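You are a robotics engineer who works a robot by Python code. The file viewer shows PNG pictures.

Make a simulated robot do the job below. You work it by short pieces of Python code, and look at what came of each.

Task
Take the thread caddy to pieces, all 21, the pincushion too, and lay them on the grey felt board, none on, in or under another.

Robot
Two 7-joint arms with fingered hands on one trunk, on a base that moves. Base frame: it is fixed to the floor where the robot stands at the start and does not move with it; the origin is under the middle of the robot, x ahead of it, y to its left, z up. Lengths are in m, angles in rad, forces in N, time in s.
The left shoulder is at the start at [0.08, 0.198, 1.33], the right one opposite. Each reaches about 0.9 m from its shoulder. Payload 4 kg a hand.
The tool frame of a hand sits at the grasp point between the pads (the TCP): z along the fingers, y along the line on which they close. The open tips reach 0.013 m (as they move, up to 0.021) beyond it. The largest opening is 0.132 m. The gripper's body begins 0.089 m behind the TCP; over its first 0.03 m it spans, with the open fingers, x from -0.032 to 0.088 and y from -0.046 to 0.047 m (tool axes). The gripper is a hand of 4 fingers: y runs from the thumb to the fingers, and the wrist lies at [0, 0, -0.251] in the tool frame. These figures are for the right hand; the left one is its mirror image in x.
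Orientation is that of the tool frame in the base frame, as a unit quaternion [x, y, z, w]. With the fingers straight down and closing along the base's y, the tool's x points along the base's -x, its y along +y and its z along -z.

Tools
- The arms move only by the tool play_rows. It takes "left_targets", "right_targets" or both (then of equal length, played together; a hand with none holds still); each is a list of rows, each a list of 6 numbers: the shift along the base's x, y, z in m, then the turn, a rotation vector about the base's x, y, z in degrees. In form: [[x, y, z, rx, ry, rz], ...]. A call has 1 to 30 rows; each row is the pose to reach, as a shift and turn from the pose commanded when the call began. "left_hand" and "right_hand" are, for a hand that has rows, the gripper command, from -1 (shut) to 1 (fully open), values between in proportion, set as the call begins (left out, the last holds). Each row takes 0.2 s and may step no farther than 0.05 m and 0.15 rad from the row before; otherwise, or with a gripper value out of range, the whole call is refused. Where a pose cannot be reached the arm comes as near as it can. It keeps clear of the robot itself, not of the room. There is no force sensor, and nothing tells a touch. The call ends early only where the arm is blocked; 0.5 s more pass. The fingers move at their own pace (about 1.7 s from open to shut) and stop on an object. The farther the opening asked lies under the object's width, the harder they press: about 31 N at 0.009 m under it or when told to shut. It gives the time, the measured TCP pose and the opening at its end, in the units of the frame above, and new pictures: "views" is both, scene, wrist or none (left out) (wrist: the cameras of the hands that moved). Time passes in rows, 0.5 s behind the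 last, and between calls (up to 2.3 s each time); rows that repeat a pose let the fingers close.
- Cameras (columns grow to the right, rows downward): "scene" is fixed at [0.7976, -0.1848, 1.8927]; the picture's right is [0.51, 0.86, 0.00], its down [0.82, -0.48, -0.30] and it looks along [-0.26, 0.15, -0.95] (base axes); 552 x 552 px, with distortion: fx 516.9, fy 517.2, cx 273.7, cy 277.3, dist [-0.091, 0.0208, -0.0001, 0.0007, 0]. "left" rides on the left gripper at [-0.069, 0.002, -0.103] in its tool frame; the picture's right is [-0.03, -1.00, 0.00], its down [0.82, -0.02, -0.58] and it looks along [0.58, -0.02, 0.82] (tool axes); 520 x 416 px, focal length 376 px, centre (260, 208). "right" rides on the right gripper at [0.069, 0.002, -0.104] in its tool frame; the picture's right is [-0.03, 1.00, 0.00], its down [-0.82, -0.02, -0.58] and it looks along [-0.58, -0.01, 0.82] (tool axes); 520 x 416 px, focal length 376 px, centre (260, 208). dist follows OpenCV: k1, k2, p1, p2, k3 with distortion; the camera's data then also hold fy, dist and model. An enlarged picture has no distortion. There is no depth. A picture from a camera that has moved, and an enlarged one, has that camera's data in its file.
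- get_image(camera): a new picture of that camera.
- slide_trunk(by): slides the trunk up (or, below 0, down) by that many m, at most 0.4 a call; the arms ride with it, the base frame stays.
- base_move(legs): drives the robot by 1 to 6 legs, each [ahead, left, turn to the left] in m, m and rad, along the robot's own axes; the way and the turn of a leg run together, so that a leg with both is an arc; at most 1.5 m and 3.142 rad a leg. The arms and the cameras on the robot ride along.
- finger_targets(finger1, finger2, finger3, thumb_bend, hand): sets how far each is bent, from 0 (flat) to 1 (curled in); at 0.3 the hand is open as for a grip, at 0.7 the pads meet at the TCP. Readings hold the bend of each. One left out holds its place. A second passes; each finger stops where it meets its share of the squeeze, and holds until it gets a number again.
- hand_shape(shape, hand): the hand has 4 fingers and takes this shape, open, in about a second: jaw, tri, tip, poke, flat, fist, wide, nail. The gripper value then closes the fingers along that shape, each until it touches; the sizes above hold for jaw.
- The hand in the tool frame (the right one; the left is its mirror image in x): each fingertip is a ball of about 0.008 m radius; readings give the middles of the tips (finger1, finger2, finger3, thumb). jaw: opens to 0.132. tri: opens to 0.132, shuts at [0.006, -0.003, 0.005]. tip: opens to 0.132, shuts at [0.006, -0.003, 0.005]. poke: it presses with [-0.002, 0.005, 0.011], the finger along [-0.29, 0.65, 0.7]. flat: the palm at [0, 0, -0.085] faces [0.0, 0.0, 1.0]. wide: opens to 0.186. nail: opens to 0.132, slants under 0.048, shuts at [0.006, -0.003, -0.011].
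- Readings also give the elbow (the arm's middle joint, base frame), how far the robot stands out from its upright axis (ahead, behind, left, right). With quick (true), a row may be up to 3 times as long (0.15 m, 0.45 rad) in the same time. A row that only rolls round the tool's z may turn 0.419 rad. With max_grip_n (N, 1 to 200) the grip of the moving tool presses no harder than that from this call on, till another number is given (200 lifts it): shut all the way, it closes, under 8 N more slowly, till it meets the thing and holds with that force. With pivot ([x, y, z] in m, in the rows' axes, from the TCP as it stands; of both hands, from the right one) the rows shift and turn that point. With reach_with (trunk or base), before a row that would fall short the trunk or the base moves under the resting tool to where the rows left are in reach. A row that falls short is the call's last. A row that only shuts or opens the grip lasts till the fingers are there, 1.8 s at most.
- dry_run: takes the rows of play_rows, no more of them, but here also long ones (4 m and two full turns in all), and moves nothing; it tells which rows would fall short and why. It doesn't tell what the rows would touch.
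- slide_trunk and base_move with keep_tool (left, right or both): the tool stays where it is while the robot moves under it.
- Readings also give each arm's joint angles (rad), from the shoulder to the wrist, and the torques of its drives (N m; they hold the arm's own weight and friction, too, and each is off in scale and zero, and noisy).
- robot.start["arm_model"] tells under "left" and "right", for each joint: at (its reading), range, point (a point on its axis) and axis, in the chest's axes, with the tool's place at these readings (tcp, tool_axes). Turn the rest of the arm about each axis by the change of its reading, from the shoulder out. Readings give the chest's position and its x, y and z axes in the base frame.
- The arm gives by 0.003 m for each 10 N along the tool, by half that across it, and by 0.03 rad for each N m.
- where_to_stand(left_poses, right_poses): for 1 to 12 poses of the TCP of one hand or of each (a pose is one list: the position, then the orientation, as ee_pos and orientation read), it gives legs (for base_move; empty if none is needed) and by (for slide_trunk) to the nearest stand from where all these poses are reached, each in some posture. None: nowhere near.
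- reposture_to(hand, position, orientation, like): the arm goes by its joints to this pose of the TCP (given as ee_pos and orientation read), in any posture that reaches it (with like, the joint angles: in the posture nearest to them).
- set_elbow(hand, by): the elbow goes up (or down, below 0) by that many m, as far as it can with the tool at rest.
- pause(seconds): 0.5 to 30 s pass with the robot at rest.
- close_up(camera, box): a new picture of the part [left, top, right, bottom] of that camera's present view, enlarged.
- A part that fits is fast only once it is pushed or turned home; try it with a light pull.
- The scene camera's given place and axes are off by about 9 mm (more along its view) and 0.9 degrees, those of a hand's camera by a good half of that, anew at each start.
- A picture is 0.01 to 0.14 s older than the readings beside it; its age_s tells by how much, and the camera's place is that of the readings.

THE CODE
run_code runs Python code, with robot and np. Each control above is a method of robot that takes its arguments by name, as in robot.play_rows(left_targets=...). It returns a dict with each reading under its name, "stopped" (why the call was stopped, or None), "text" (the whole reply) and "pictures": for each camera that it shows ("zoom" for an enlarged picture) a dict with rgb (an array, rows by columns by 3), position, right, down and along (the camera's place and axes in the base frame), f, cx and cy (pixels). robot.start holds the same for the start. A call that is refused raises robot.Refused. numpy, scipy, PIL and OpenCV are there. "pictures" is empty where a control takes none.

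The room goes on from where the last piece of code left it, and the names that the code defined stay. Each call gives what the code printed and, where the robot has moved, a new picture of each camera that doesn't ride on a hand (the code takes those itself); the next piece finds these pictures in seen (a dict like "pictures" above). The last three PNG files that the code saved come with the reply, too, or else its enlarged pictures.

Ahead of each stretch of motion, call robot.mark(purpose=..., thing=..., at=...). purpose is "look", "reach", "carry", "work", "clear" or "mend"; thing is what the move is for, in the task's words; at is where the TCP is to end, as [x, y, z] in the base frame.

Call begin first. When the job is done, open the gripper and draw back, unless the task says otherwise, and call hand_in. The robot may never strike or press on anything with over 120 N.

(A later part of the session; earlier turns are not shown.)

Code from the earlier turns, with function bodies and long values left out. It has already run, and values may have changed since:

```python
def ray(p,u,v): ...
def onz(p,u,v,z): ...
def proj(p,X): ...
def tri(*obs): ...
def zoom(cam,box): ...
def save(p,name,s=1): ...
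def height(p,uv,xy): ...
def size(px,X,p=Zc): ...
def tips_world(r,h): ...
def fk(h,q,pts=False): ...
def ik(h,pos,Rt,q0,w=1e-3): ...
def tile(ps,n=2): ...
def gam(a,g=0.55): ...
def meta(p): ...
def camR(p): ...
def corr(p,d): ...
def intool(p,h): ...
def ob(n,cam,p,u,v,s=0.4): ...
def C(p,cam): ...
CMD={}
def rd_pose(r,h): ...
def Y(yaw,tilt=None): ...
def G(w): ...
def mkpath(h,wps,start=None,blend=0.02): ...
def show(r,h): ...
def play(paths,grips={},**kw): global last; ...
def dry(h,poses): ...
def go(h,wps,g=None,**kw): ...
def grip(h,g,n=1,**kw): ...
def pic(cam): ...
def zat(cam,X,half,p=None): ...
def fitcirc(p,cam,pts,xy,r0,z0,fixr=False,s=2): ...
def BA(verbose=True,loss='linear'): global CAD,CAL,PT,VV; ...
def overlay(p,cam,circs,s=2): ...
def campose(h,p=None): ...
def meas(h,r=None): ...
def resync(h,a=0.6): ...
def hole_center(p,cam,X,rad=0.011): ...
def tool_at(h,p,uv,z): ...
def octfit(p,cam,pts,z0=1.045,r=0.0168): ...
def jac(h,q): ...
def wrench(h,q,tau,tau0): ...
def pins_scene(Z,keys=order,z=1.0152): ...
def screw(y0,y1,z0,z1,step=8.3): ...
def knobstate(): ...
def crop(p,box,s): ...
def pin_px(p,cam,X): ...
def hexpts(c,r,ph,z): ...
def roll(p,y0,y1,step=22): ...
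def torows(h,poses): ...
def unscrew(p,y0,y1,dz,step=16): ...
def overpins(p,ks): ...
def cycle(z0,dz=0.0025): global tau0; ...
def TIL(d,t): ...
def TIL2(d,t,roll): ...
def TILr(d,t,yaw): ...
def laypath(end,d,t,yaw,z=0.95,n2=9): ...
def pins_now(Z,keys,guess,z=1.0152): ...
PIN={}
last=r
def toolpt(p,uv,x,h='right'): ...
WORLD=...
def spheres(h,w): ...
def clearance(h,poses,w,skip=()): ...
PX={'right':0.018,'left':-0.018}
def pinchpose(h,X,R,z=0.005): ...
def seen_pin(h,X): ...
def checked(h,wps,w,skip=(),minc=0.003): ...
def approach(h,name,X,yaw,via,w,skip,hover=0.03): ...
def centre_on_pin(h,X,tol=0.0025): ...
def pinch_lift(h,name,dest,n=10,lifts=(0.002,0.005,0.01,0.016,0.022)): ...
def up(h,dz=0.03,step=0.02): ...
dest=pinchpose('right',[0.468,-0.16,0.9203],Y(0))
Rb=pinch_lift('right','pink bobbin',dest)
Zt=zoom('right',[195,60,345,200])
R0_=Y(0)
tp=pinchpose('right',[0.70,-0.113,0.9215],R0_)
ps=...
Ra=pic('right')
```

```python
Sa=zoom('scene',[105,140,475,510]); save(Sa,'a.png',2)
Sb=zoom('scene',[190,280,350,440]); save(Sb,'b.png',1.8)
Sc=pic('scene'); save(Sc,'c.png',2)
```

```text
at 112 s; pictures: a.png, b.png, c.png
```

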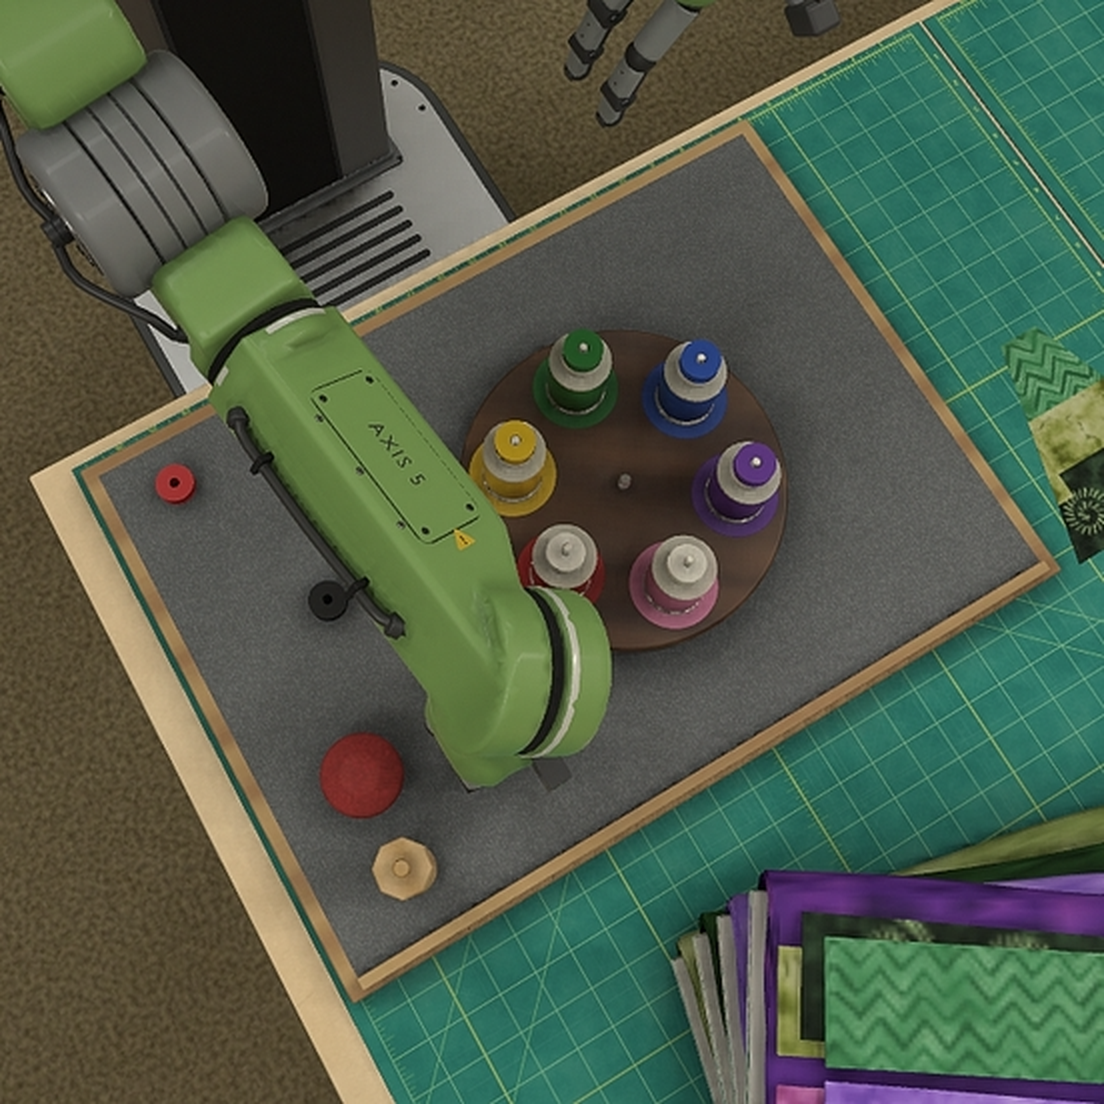

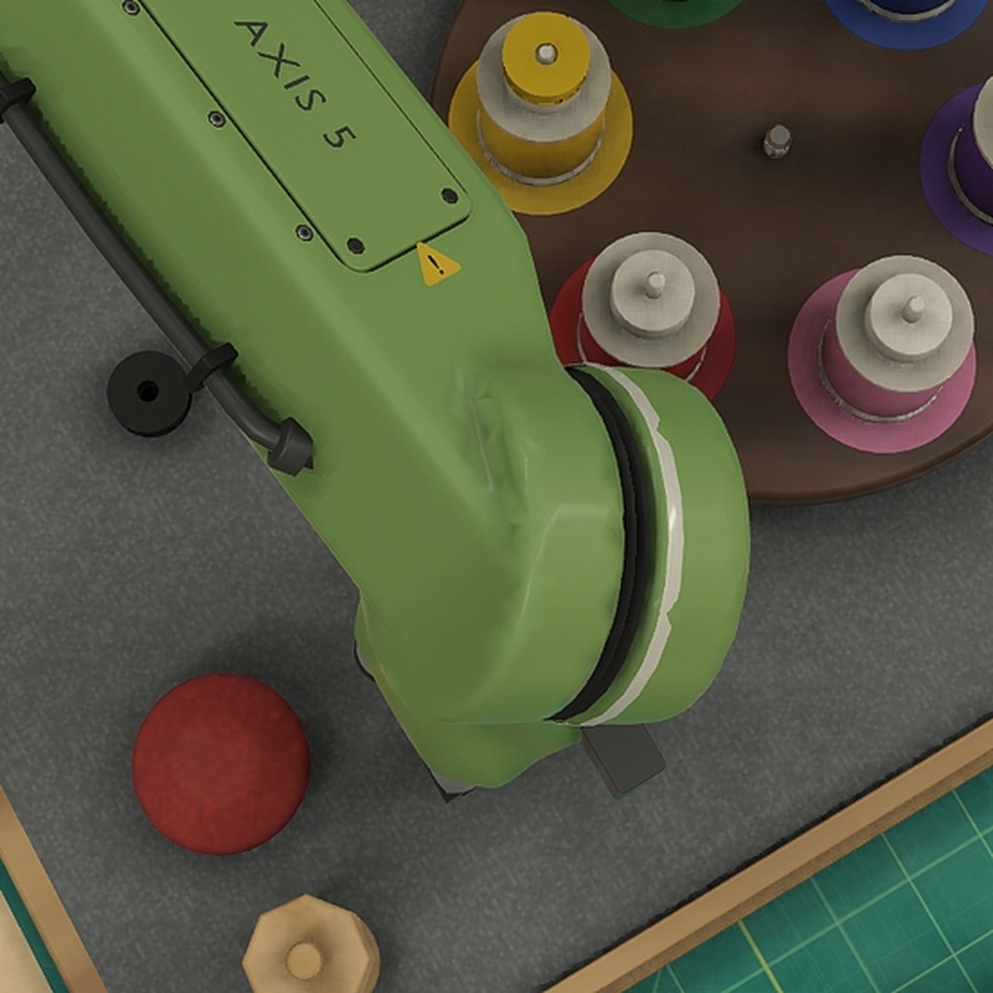

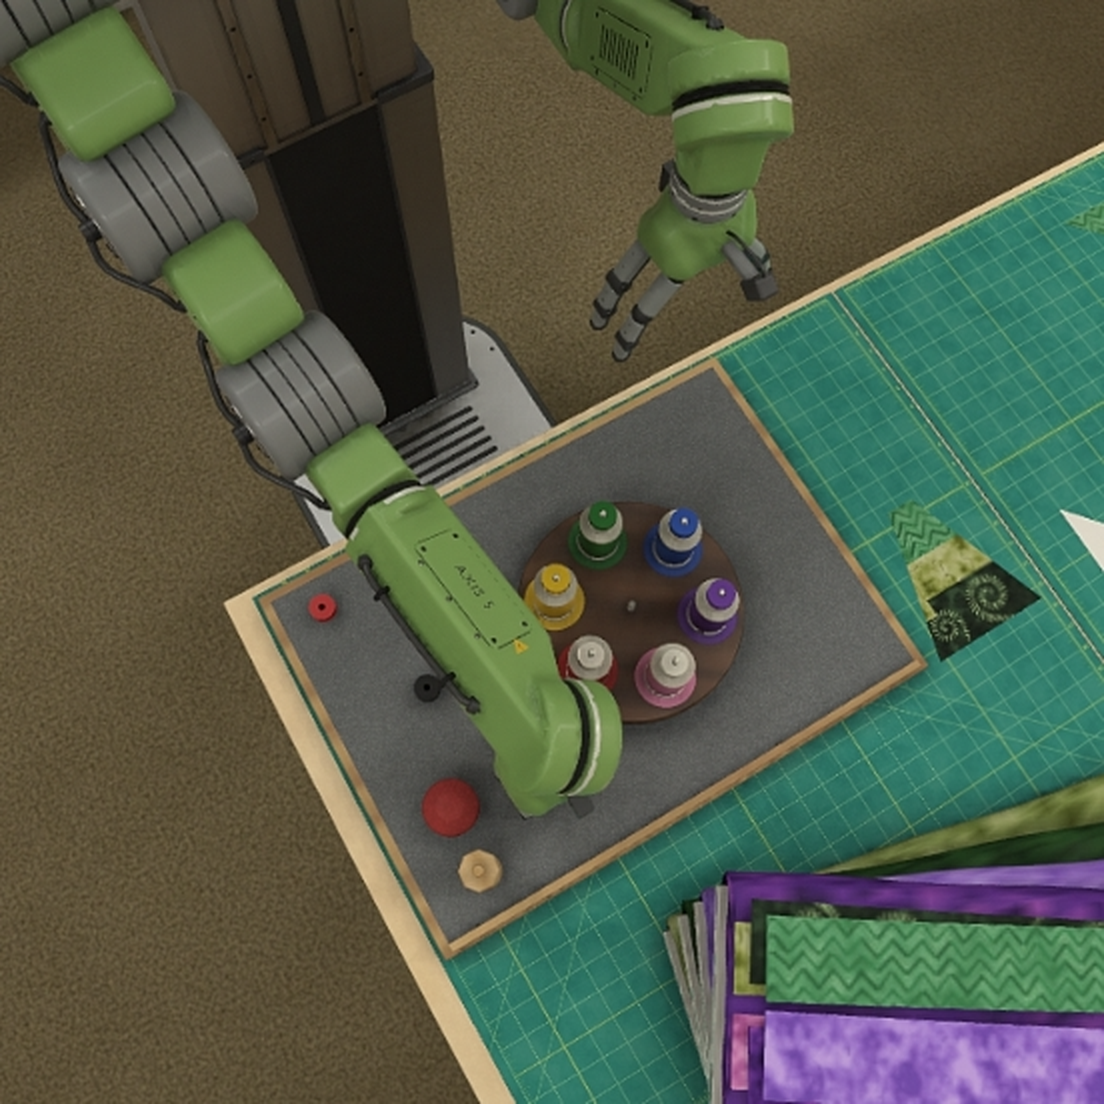

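```python
Ra=pic('right'); La=pic('left'); save(gam(Ra['rgb'],.8),'a.png',2); save(La,'b.png',2)
```

```text
at 112 s; pictures: a.png, b.png
```

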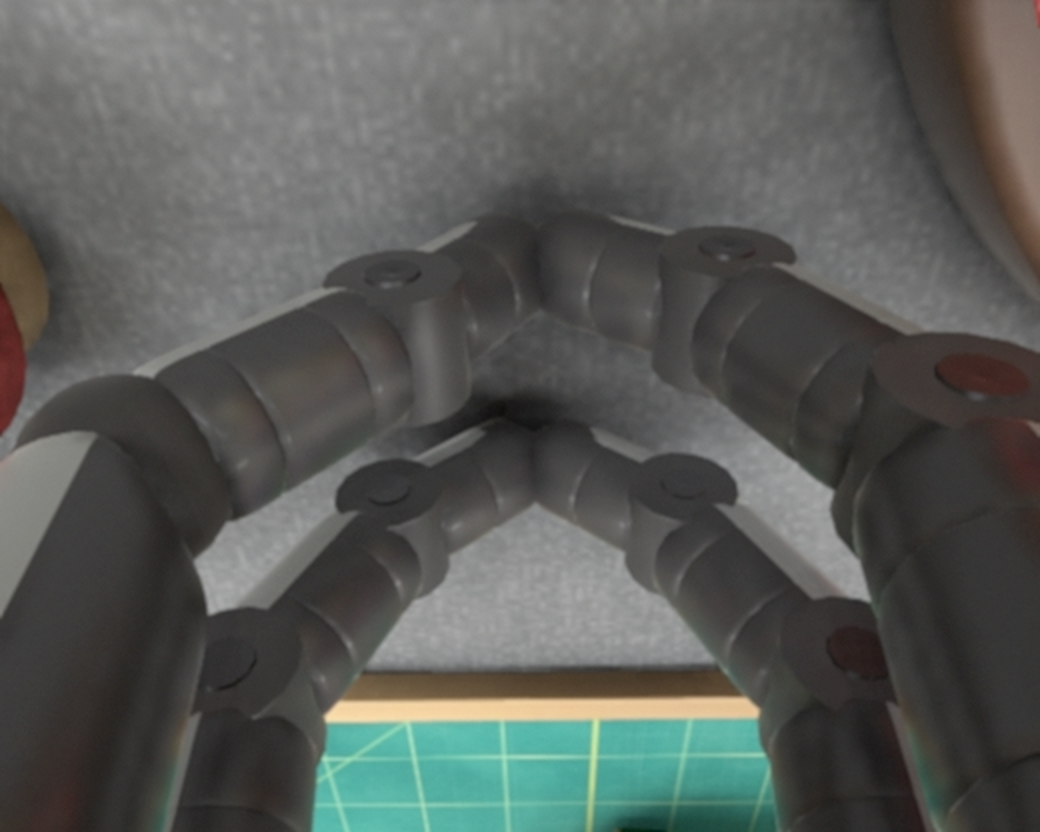

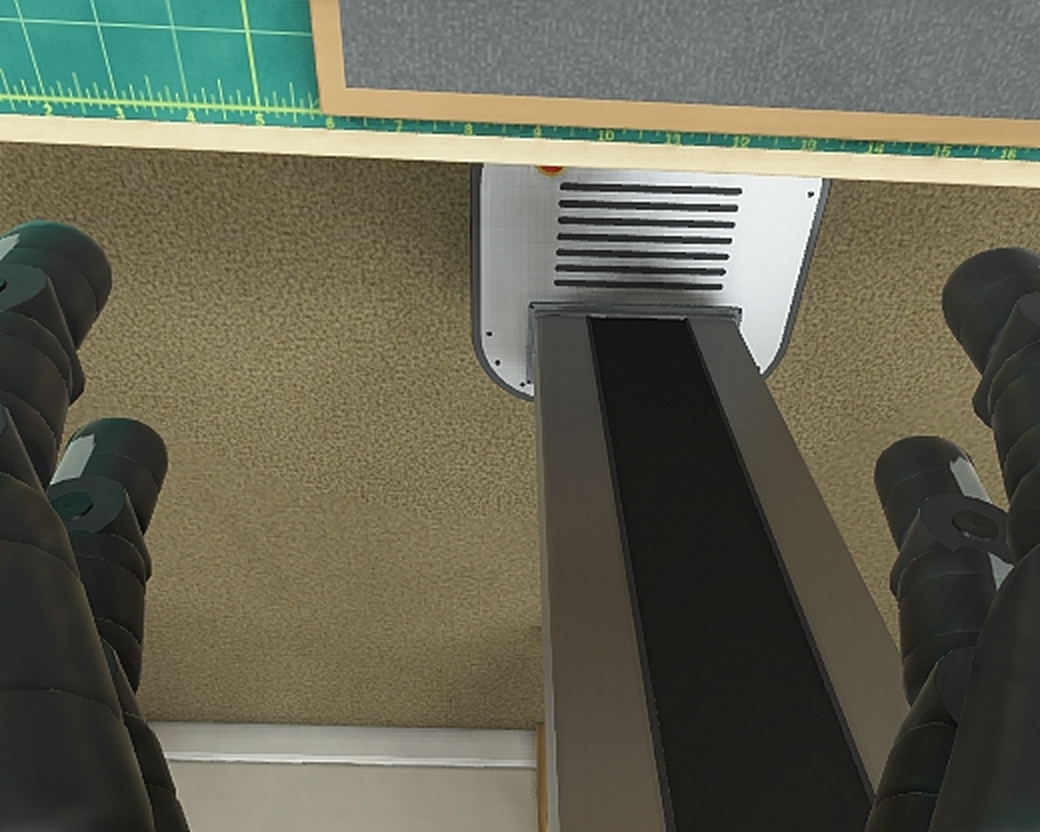

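```python
robot.mark(purpose='mend',thing='pink bobbin',at=[0.60,-0.028,1.05])
ps=checked('right',[(CMD['right'][0]+[0,0,0.06],None,0.03),([0.69,-0.10,1.045],None,0.04),([PIN['yellow'][0]+0.018,PIN['yellow'][1],1.05],Y(0),0.04)],0.046)
play({'right':ps},{'right':G(0.04)})
Sa=zoom('scene',[105,140,475,510]); save(Sa,'a.png',2); Ra=pic('right'); save(Ra,'b.png',2)
```

```text
rows 8 clearance (0.0105, 'cushion', 0)
right t 114.3 pos [ 0.5998 -0.0265  1.0482] err [ 0.0005  0.0011 -0.0018] rot err [-0.11  0.   -0.34] w 0.0378 stopped None chest z 1.4329
   q [-0.333, 0.019, 1.007, 0.967, 2.042, 2.641, 0.813] tau [1.19, 13.86, 11.99, 5.84, 0.1, 0.03, -0.09]
at 114 s; pictures: scene, a.png, b.png
```

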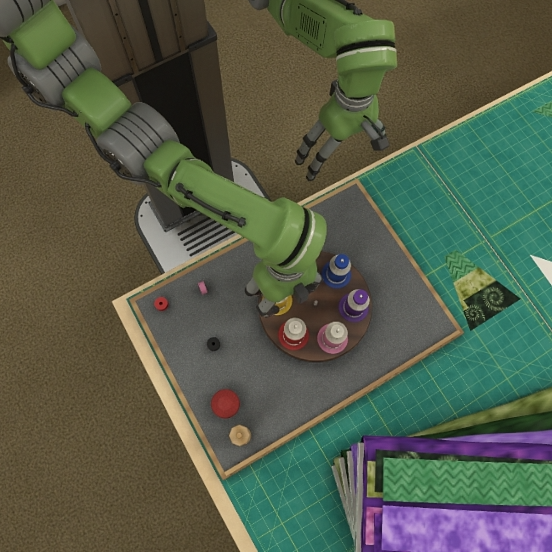

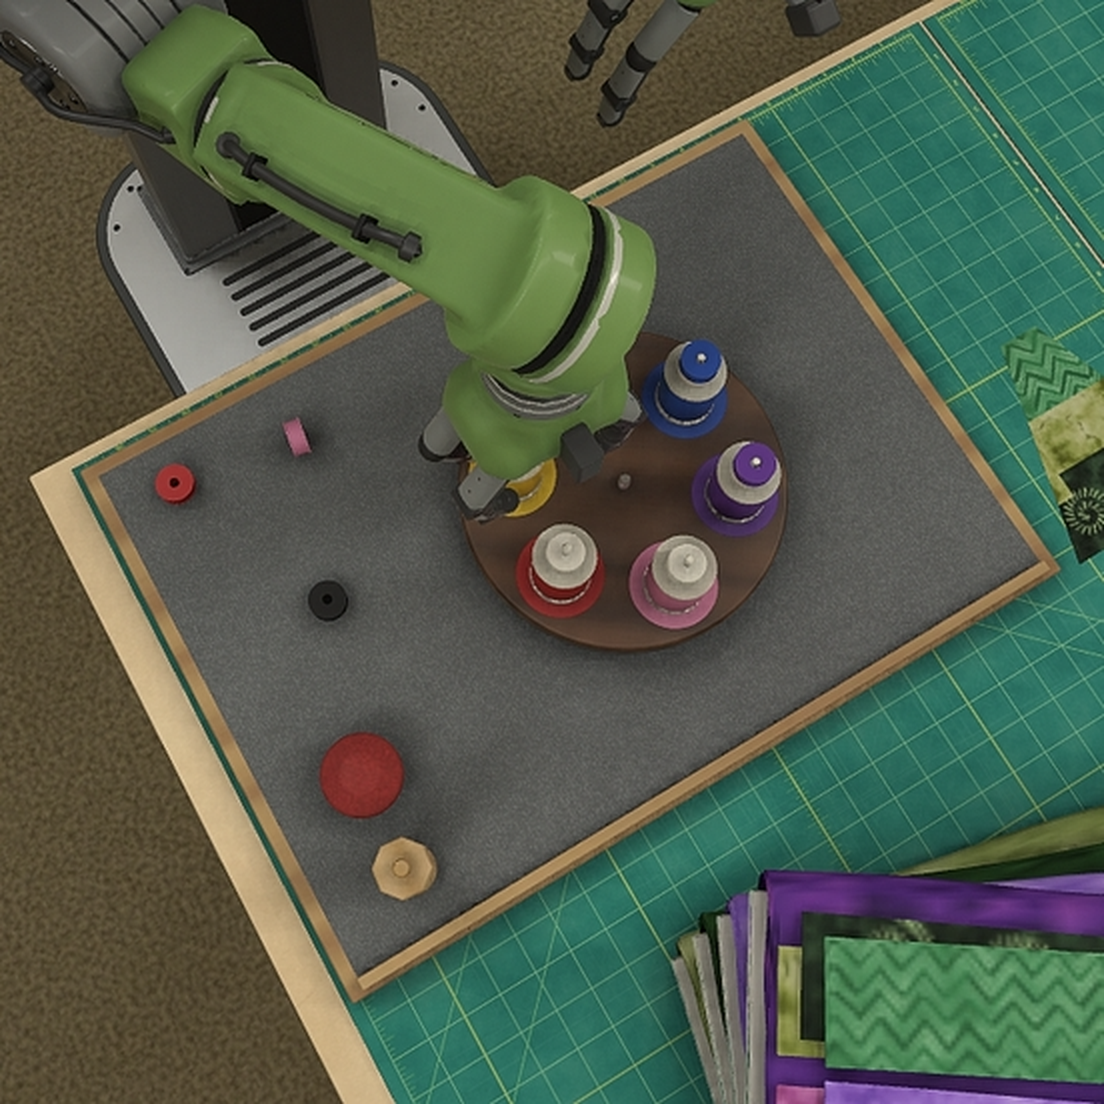

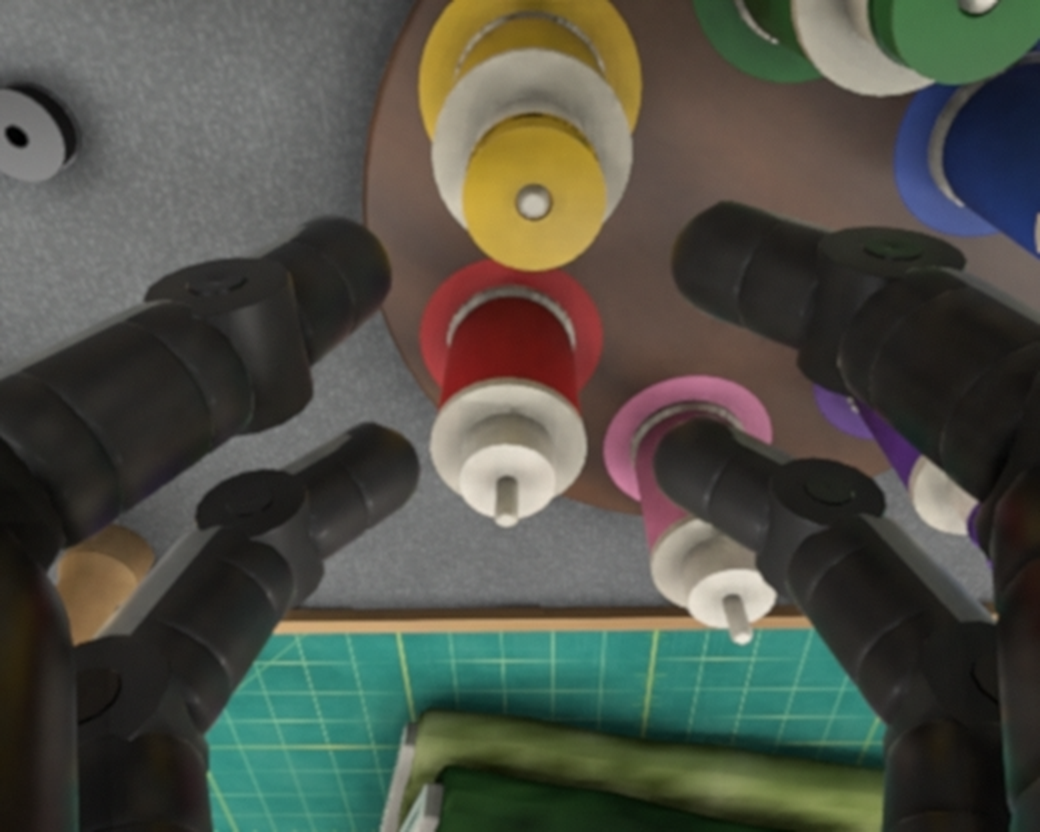

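```python
Zk=zoom('scene',[168,298,260,390]); Zq=zoom('scene',[180,265,226,311]); save(tile([Zk,Zq]),'b.png')
print('pink',onz(C(Sa,'scene'),297/2,437/2,0.9235),'black',onz(C(Sa,'scene'),327.5/2,599/2,0.9228),'red',onz(C(Sa,'scene'),174.5/2,482.5/2,0.9228))
WORLD['L_bob_pink']=(*onz(C(Sa,'scene'),297/2,437/2,0.9235)[:2],0.014,0.937)
resync('right',0.5)
W,T,p,z=seen_pin('right',PIN['yellow']); print(W,T)
def at_pin(h,k,zc,yaw,step=0.014):
    """from a hover: aim by this picture, go down to put the pinch at height zc"""
    W,T,p,z=seen_pin(h,PIN[k]); cp,cR=campose(h,z); mp=meas(h)[0]
    X=np.r_[CMD[h][0][:2]+(W-cp)[:2],zc+CMD[h][0][2]-mp[2]]; return pinchpose(h,X,Y(yaw))
tp=at_pin('right','yellow',1.0068,0); robot.mark(purpose='reach',thing='yellow bobbin',at=[float(v) for v in tp])
ps=checked('right',[(tp+[0,0,0.008],Y(0),0.016),(tp,Y(0),0.008)],0.046,['bob_yellow'])
play({'right':ps}); print(meas('right')[0])
W,Ra=centre_on_pin('right',PIN['yellow']); save(Ra,'a.png',1.5)
```

```text
pink [ 0.4817 -0.1364  0.9235] black [ 0.5887 -0.1721  0.9228] red [ 0.4675 -0.2218  0.9228]
   resync right [-0.0002  0.0008 -0.0015] [-0.12 -0.06 -0.35]
[ 0.581  -0.0267  1.0152] [0.0175 0.0005 0.0336]
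   rows 4 clearance (0.0097, 'peg_yellow', 3)
right t 115.4 pos [ 0.6002 -0.0262  1.0122] err [ 0.0004  0.0005 -0.0003] rot err [ 0.34 -0.11 -0.  ] w 0.0378 stopped None chest z 1.4328
   q [-0.332, 0.044, 0.85, 1.044, 2.154, 2.512, 0.909] tau [0.45, 12.95, 11.85, 6.49, 0.19, -0.1, -0.05]
[ 0.5991 -0.0261  1.0122]
   pin at [ 0.5798 -0.0261  1.0152] in tool [ 0.0182 -0.0001 -0.0031]
at 115 s; pictures: scene, b.png, a.png
```

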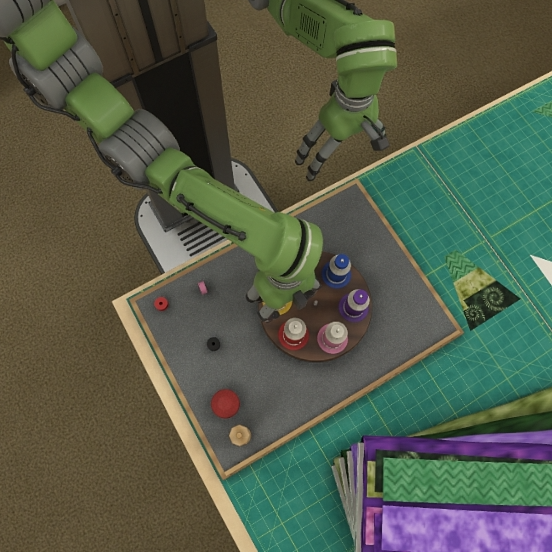

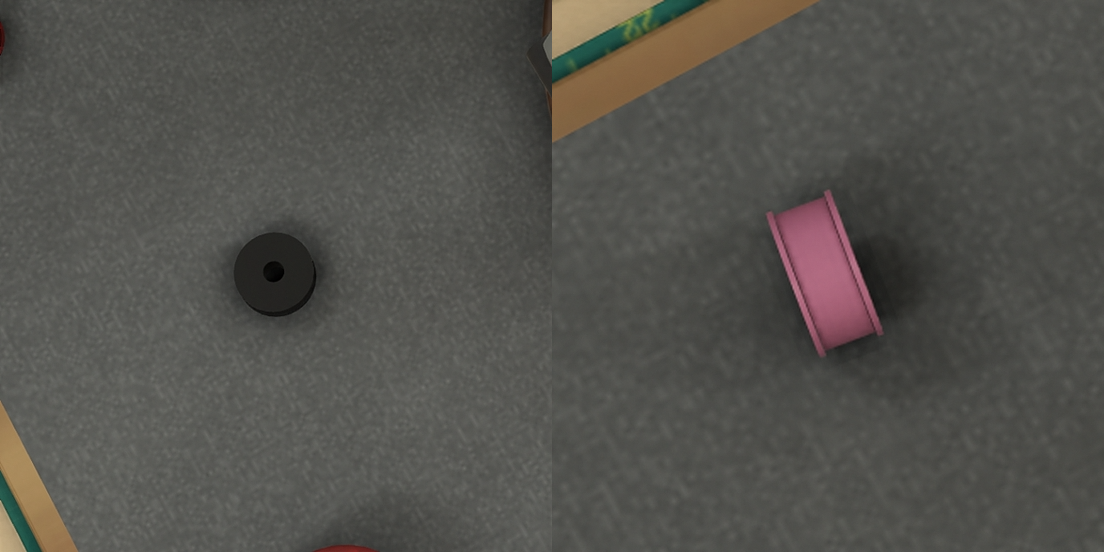

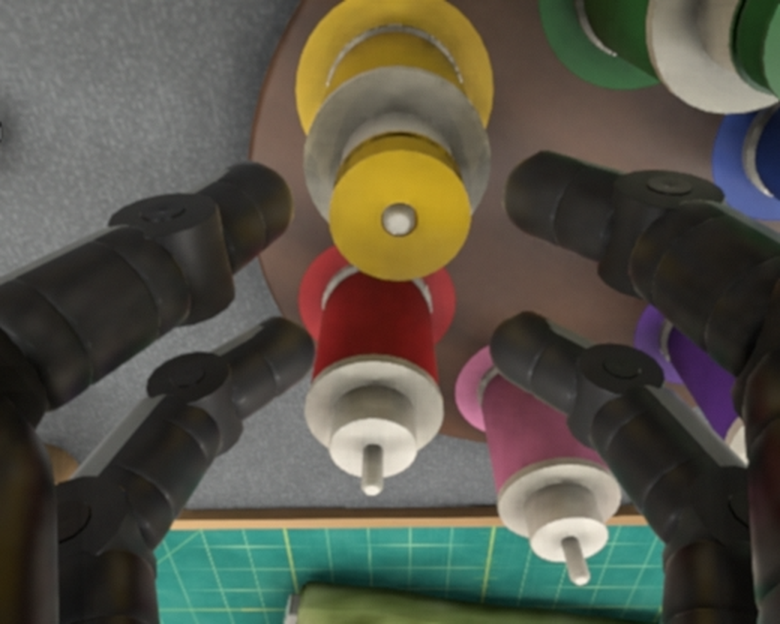

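```python
WORLD['black']=(0.5895,-0.172,0.0127,0.9228)
r=grip('right',-1,1,max_grip_n=6); print(r['right_fingertips'],r['right_bend']); Ra=pic('right')
ft=np.array(r['right_fingertips']); gap=ft[0,1]-ft[3,1]; print(gap)
dest=pinchpose('right',[0.468,-0.068,0.9203],Y(0))
if gap<0.042:
    robot.mark(purpose='carry',thing='yellow bobbin',at=[float(v) for v in dest])
    p,R=CMD['right']; r=play({'right':[(p+[0,0,dz],R) for dz in (0.002,0.005,0.01,0.016,0.022)]}); print(r['right_fingertips'])
Rb=pic('right'); save(tile([Ra,Rb]),'a.png',1.5)
```

```text
right t 116.7 pos [ 0.6003 -0.0262  1.0122] err [ 0.0005  0.0005 -0.0003] rot err [ 0.34 -0.11 -0.  ] w 0.0156 stopped None chest z 1.4328
   q [-0.332, 0.044, 0.85, 1.044, 2.154, 2.512, 0.909] tau [0.45, 13.66, 11.92, 6.03, 0.12, -0.01, -0.1]
[[0.0177, 0.0191, 0.0046], [-0.0179, 0.0093, 0.005], [-0.0185, -0.0077, 0.006], [0.0188, -0.0203, 0.0054]] [0.63, 0.69, 0.7, 0.63]
0.0394
right t 118.2 pos [ 0.6008 -0.0274  1.0335] err [ 0.001  -0.0007 -0.001 ] rot err [ 0.34 -0.11 -0.  ] w 0.0135 stopped None chest z 1.4328
   q [-0.332, 0.033, 0.93, 1.011, 2.091, 2.59, 0.846] tau [0.09, 13.34, 12.13, 5.98, 0.09, 0.13, -0.14]
[[0.018, 0.017, 0.0054], [-0.0183, 0.0066, 0.0049], [-0.0179, -0.0046, 0.0058], [0.0183, -0.0195, 0.0055]]
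at 118 s; pictures: scene, a.png
```

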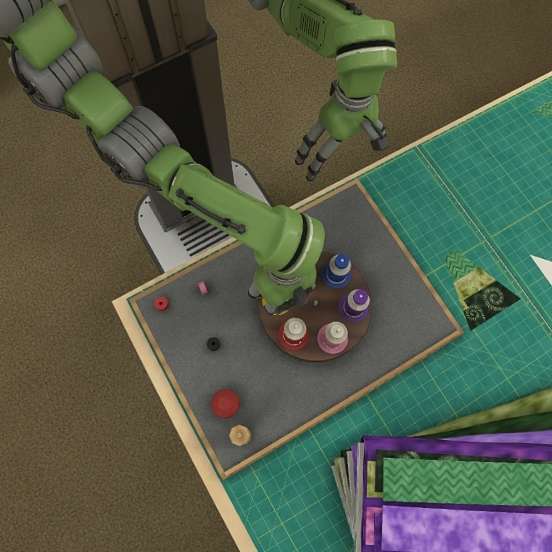

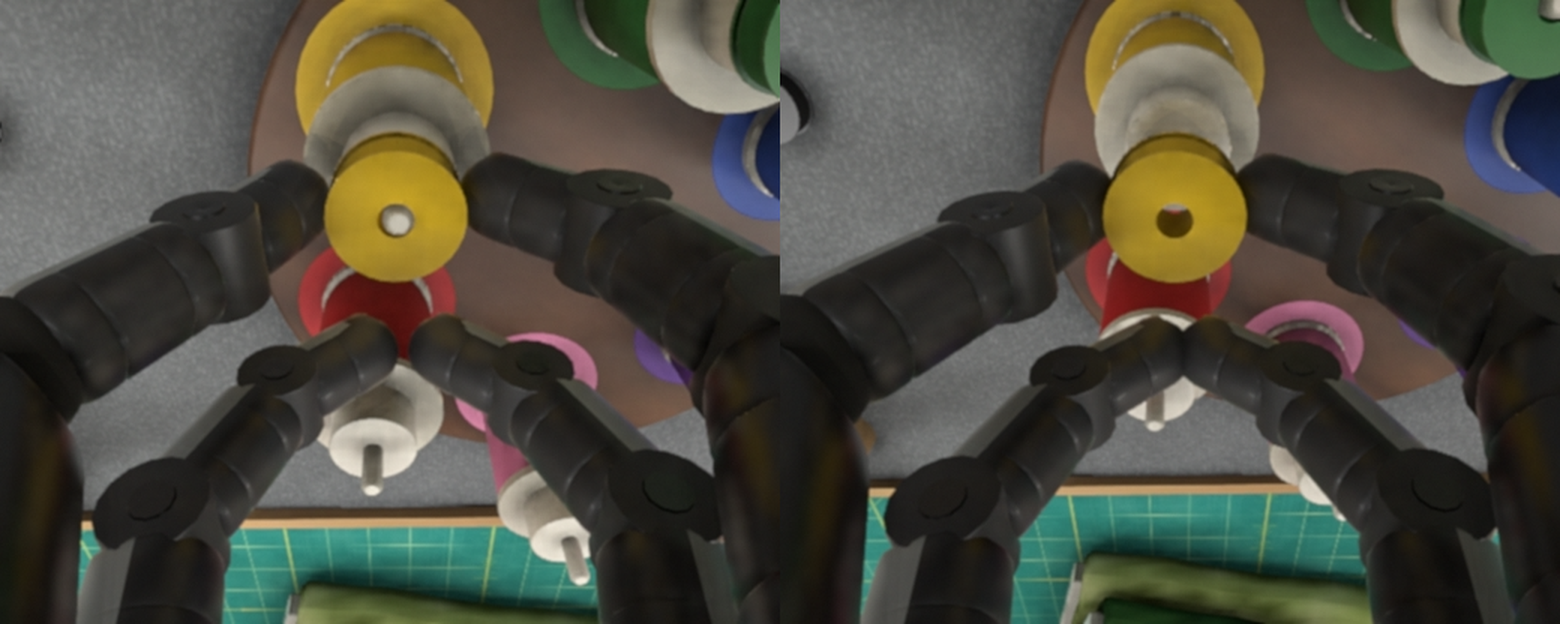

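```python
del WORLD['bob_yellow']
def setdown(h,name,key,xy,yaw,via,skip,zc=0.9205,wopen=0.034,r=0.0127,top=0.9228):
    R=Y(yaw); tp=pinchpose(h,[*xy,zc],R); print('   open clearance',clearance(h,[(tp,R)],wopen+0.01))
    ps=checked(h,via+[(tp+[0,0,0.03],R,0.04),(tp+[0,0,0.008],R,0.018),(tp,R,0.007)],0.022,skip)
    play({h:ps}); print('  ',meas(h)[0],last[h+'_fingertips']); Ra=pic(h)
    robot.mark(purpose='clear',thing=name,at=[float(v) for v in tp+[0,0,0.03]])
    rr=grip(h,G(wopen),1); print('  ',rr[h+'_fingertips']); Rb=pic(h); WORLD['L_'+key]=(xy[0],xy[1],r,top)
    return Ra,Rb
Ra,Rb=setdown('right','yellow bobbin','bob_yellow',[0.468,-0.068],0,[([0.52,-0.06,1.03],None,0.035)],['peg_yellow','pin_yellow'])
save(tile([Ra,Rb]),'a.png',1.5)
```

```text
open clearance (0.0014, 'L_bob_pink', 0)
   rows 8 clearance (0.0082, 'L_bob_pink', 7)
right t 120.1 pos [ 0.4873 -0.0676  0.9256] err [0.0013 0.0004 0.0001] rot err [-0.   -0.11  0.23] w 0.0133 stopped None chest z 1.431
   q [-0.328, -0.419, 0.846, 1.386, 2.314, 2.279, 1.07] tau [1.33, 6.66, 9.06, 6.14, 0.11, -0.08, -0.01]
   [ 0.4865 -0.0677  0.9259] [[0.018, 0.017, 0.0054], [-0.0183, 0.0066, 0.0049], [-0.0179, -0.0046, 0.0058], [0.0183, -0.0195, 0.0055]]
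right t 121.6 pos [ 0.487  -0.0679  0.9256] err [0.001  0.0001 0.0001] rot err [-0.   -0.11  0.23] w 0.0378 stopped None chest z 1.431
   q [-0.328, -0.421, 0.846, 1.388, 2.314, 2.279, 1.07] tau [0.38, 7.33, 10.07, 6.2, 0.16, 0.03, -0.03]
   [[0.0176, 0.0323, 0.0054], [-0.0185, 0.0247, 0.0049], [-0.0177, -0.0248, 0.0052], [0.0177, -0.0263, 0.0052]]
at 122 s; pictures: scene, a.png
```

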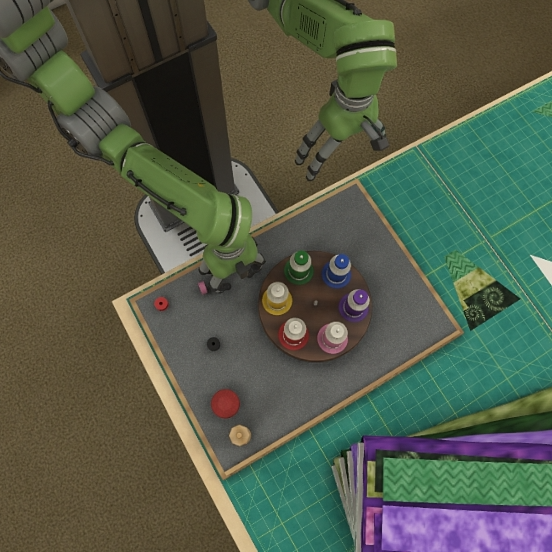

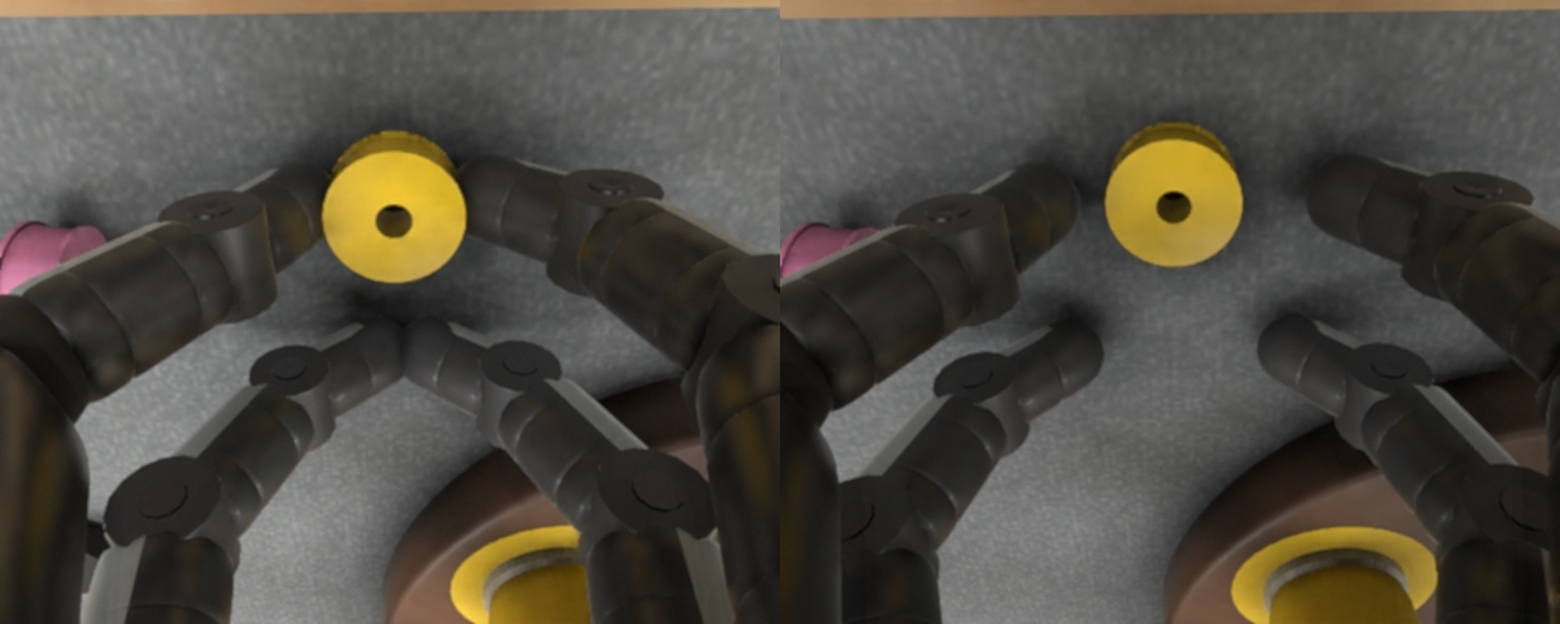

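```python
def hover(h,name,k,yaw,via,w=0.04,z=1.037,zc=0.9975,skip=()):
    R=Y(yaw); tp=pinchpose(h,[*PIN[k][:2],zc],R); robot.mark(purpose='reach',thing=name,at=[float(v) for v in tp])
    ps=checked(h,via+[([tp[0],tp[1],z],R,0.04)],w+0.006,skip); play({h:ps},{h:G(w)})
hover('right','white peg on the yellow spool','yellow',0,[(CMD['right'][0]+[0,0,0.03],None,0.02),([0.51,-0.06,1.03],None,0.045)],skip=['L_bob_yellow'])
Ra=pic('right'); Za1=zat('right',[*PIN['red'][:2],0.998],48,Ra); Za2=zat('right',[*PIN['yellow'][:2],0.998],70,Ra)
save(Za1,'a.png',2); save(Za2,'b.png',2)
```

```text
rows 7 clearance (0.0034, 'L_bob_pink', 0)
right t 124.3 pos [ 0.6022 -0.0269  1.0358] err [ 0.0029  0.0007 -0.0012] rot err [-0.   -0.11  0.23] w 0.0404 stopped None chest z 1.4298
   q [-0.332, 0.021, 0.981, 0.969, 2.091, 2.583, 0.85] tau [0.81, 13.3, 11.64, 5.9, 0.1, -0.04, -0.05]
at 124 s; pictures: scene, a.png, b.png
```

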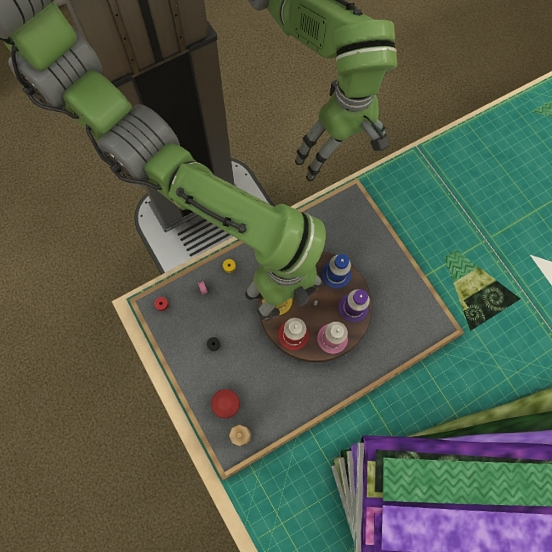

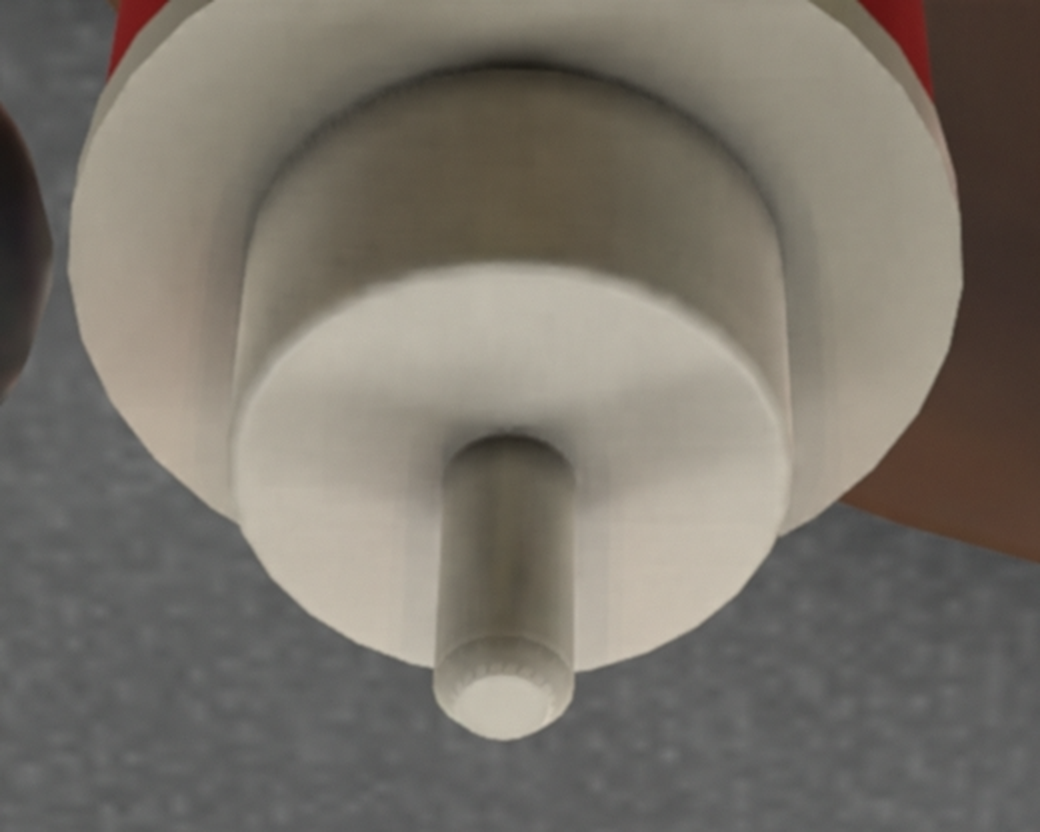

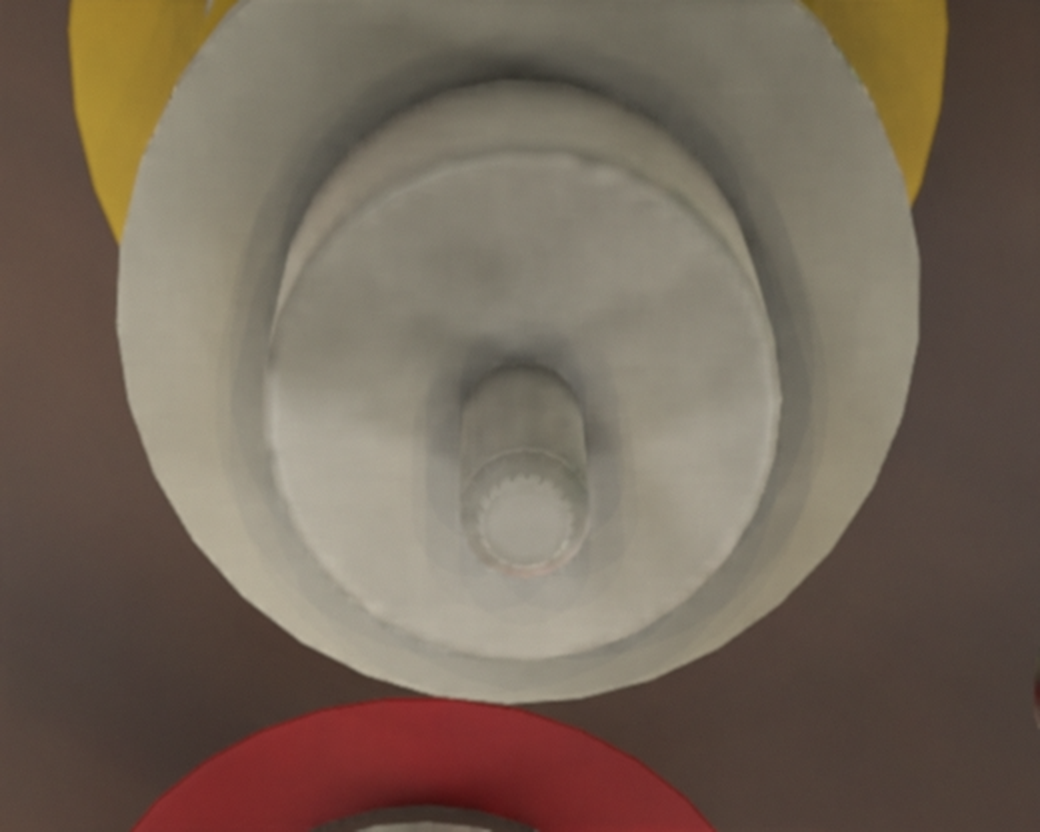

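```python
rp=onz(C(Za1,'right'),503/2,706/2,1.0152); print('red pin',rp)
print('collar top',fitcirc(Za1,'right',[(510,260),(231,470),(792,470),(430,667),(600,668)],rp[:2],.012,1.0))
print('collar low',fitcirc(Za1,'right',[(515,66),(255,220),(775,220)],rp[:2],.012,.99))
print('flange',fitcirc(Za1,'right',[(68,265),(963,280),(160,465),(875,468),(210,0),(830,0)],rp[:2],.02,.99))
yp=onz(C(Za2,'right'),526/2,520/2,1.0152); print('yellow pin',yp)
print('collar top',fitcirc(Za2,'right',[(520,148),(267,400),(781,400),(520,660)],yp[:2],.012,1.0))
print('flange',fitcirc(Za2,'right',[(117,320),(920,300),(520,703)],yp[:2],.02,.99))
cp,cR=campose('right',Za2); print(cp,meas('right')[0],CMD['right'][0])
```

```text
red pin [ 0.6543 -0.0357  1.0152]
collar top (array([0.0119, 1.0019]), np.float64(0.0001))
collar low (array([0.0121, 0.989 ]), np.float64(0.0))
flange (array([0.0203, 0.9886]), np.float64(0.0003))
yellow pin [ 0.5799 -0.0276  1.0152]
collar top (array([0.0119, 1.0024]), np.float64(0.0001))
flange (array([0.02  , 0.9896]), np.float64(0.0001))
[ 0.599  -0.0282  1.0366] [ 0.6006 -0.0275  1.0362] [ 0.5993 -0.0276  1.037 ]
at 124 s; pictures: none, as the robot has not moved
```

```python
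def aim(h,W,cp,zc,yaw):
    mp=meas(h)[0]; X=np.r_[CMD[h][0][:2]+(np.array(W)-cp)[:2],zc+CMD[h][0][2]-mp[2]]; return pinchpose(h,X,Y(yaw))
tp=aim('right',yp,cp,0.9975,0)
ps=checked('right',[(tp+[0,0,0.008],Y(0),0.016),(tp,Y(0),0.008)],0.046,['spool_yellow'])
play({'right':ps}); print(meas('right')[0]); tau0=np.array(last['right_joint torques'])
r=grip('right',-1,1,max_grip_n=8); print(r['right_fingertips']); Ra=pic('right')
robot.mark(purpose='work',thing='white peg on the yellow spool',at=[float(v) for v in tp+[0,0,0.012]])
p,R=CMD['right']; r=play({'right':[(p+[0,0,dz],R) for dz in (0.001,0.003,0.006,0.009,0.012)]}); print(r['right_fingertips'])
print('wrench',wrench('right',last['right_joint angles'],last['right_joint torques'],tau0))
Rb=pic('right'); save(tile([Ra,Rb]),'a.png',1.5)
Sb=zat('scene',[*PIN['yellow'][:2],0.97],35); save(Sb,'b.png',1.5)
```

```text
rows 4 clearance (0.0091, 'peg_yellow', 2)
right t 126.0 pos [ 0.5994 -0.0279  1.0026] err [ 0.0012 -0.0009 -0.0007] rot err [ 0.   -0.23  0.23] w 0.0404 stopped None chest z 1.4298
   q [-0.335, 0.033, 0.855, 1.031, 2.178, 2.47, 0.941] tau [1.22, 13.43, 12.05, 6.49, 0.09, 0.0, -0.1]
[ 0.5989 -0.0274  1.0025]
right t 127.3 pos [ 0.5993 -0.0282  1.0026] err [ 0.0011 -0.0012 -0.0007] rot err [ 0.   -0.11  0.23] w 0.0172 stopped None chest z 1.4298
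   q [-0.335, 0.035, 0.855, 1.03, 2.178, 2.471, 0.939] tau [0.37, 13.61, 11.9, 6.38, 0.22, 0.02, -0.11]
[[0.0177, 0.0217, 0.0045], [-0.0185, 0.0106, 0.0048], [-0.018, -0.0114, 0.005], [0.0182, -0.0181, 0.0059]]
right t 128.8 pos [ 0.5993 -0.0254  1.0155] err [0.0011 0.0016 0.0002] rot err [ 0.   -0.23  0.23] w 0.0084 stopped None chest z 1.4298
   q [-0.335, 0.024, 0.899, 1.019, 2.143, 2.517, 0.908] tau [0.66, 13.53, 12.31, 6.23, -0.24, -0.12, -0.17]
[[0.0179, 0.0128, 0.0041], [-0.0177, 0.0046, 0.0051], [-0.0184, -0.0056, 0.0049], [0.0183, -0.0104, 0.0043]]
wrench [-0.8  -0.82  0.88 -0.19 -0.03  0.07]
at 129 s; pictures: scene, a.png, b.png
```

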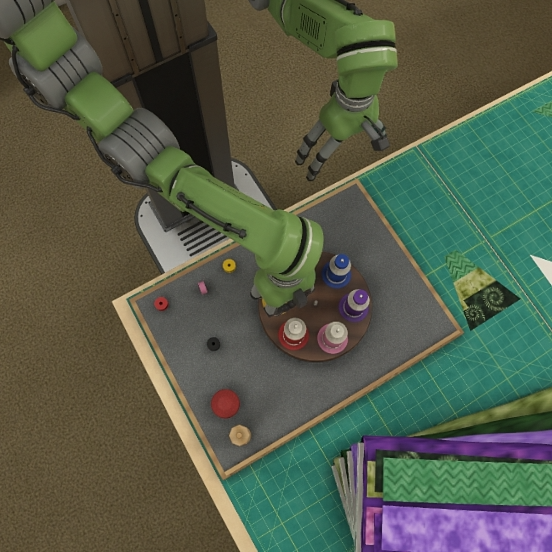

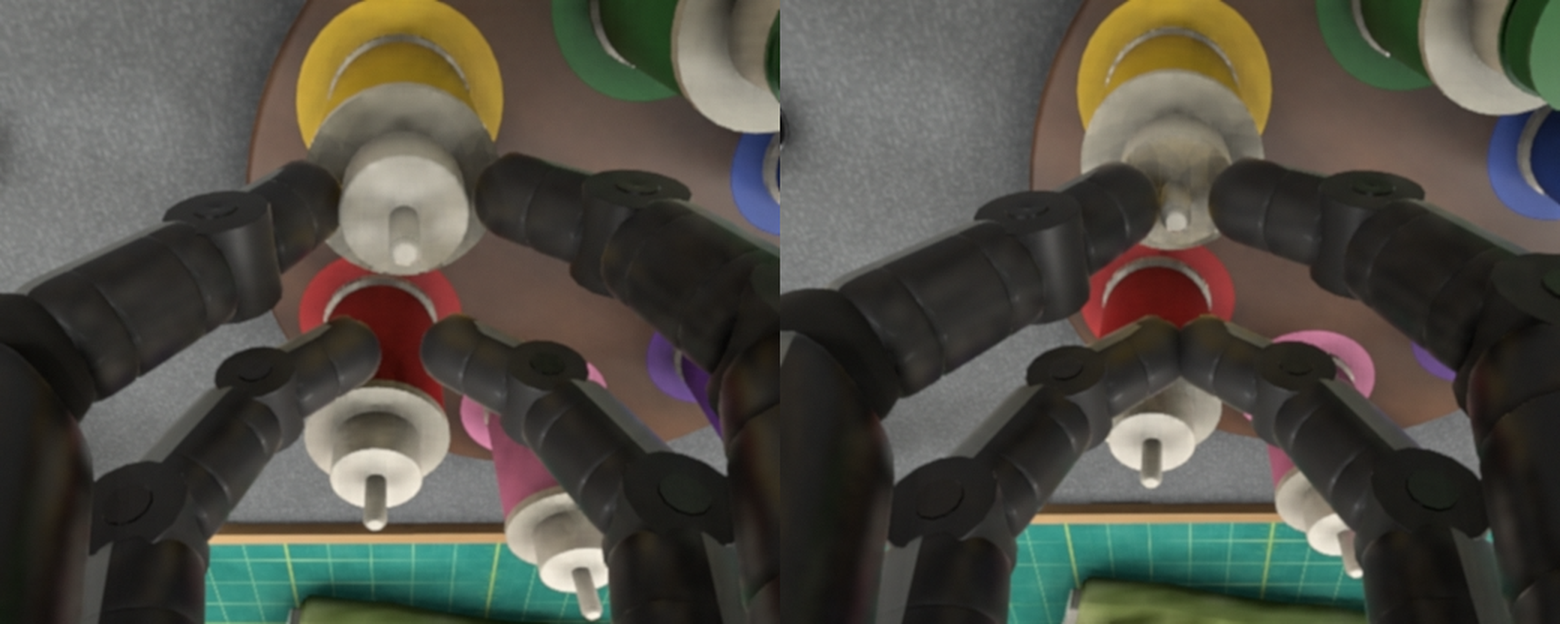

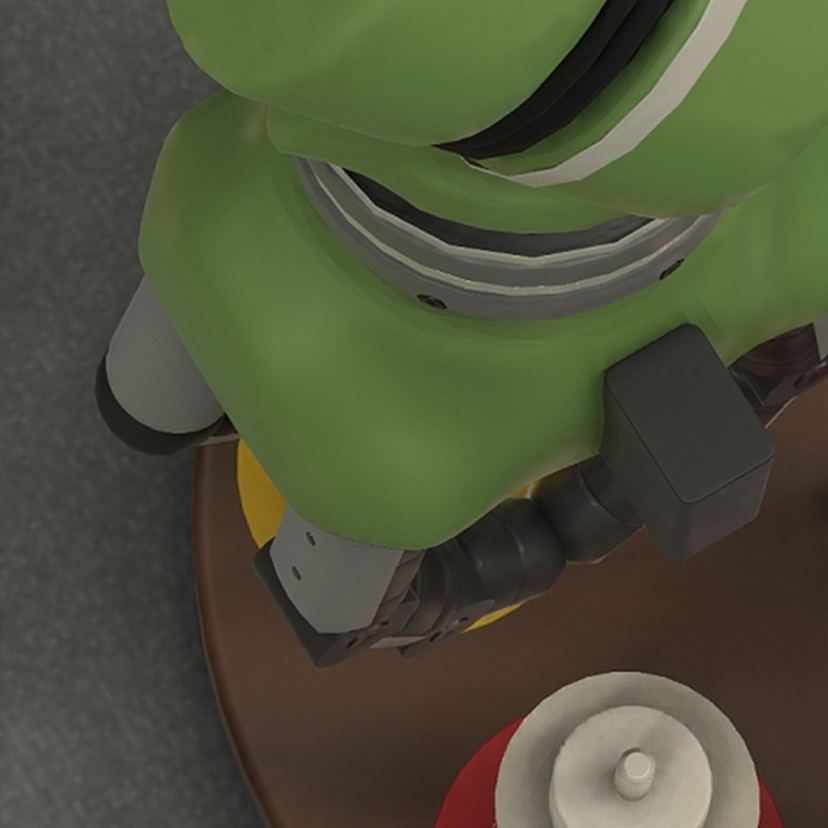

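```python
Zy=zoom('right',[195,30,345,180]); save(Zy,'a.png',2)
print(last['right_fingertips'],meas('right')[0])
save(overlay(Zy,'right',[(*yp[:2],0.989,.02),(*yp[:2],1.002,.012),(*yp[:2],1.0152,.002),(*yp[:2],0.935,.02)]),'b.png')
```

```text
[[0.0179, 0.0128, 0.0041], [-0.0177, 0.0046, 0.0051], [-0.0184, -0.0056, 0.0049], [0.0183, -0.0104, 0.0043]] [ 0.5985 -0.0257  1.0151]
at 129 s; pictures: a.png, b.png
```

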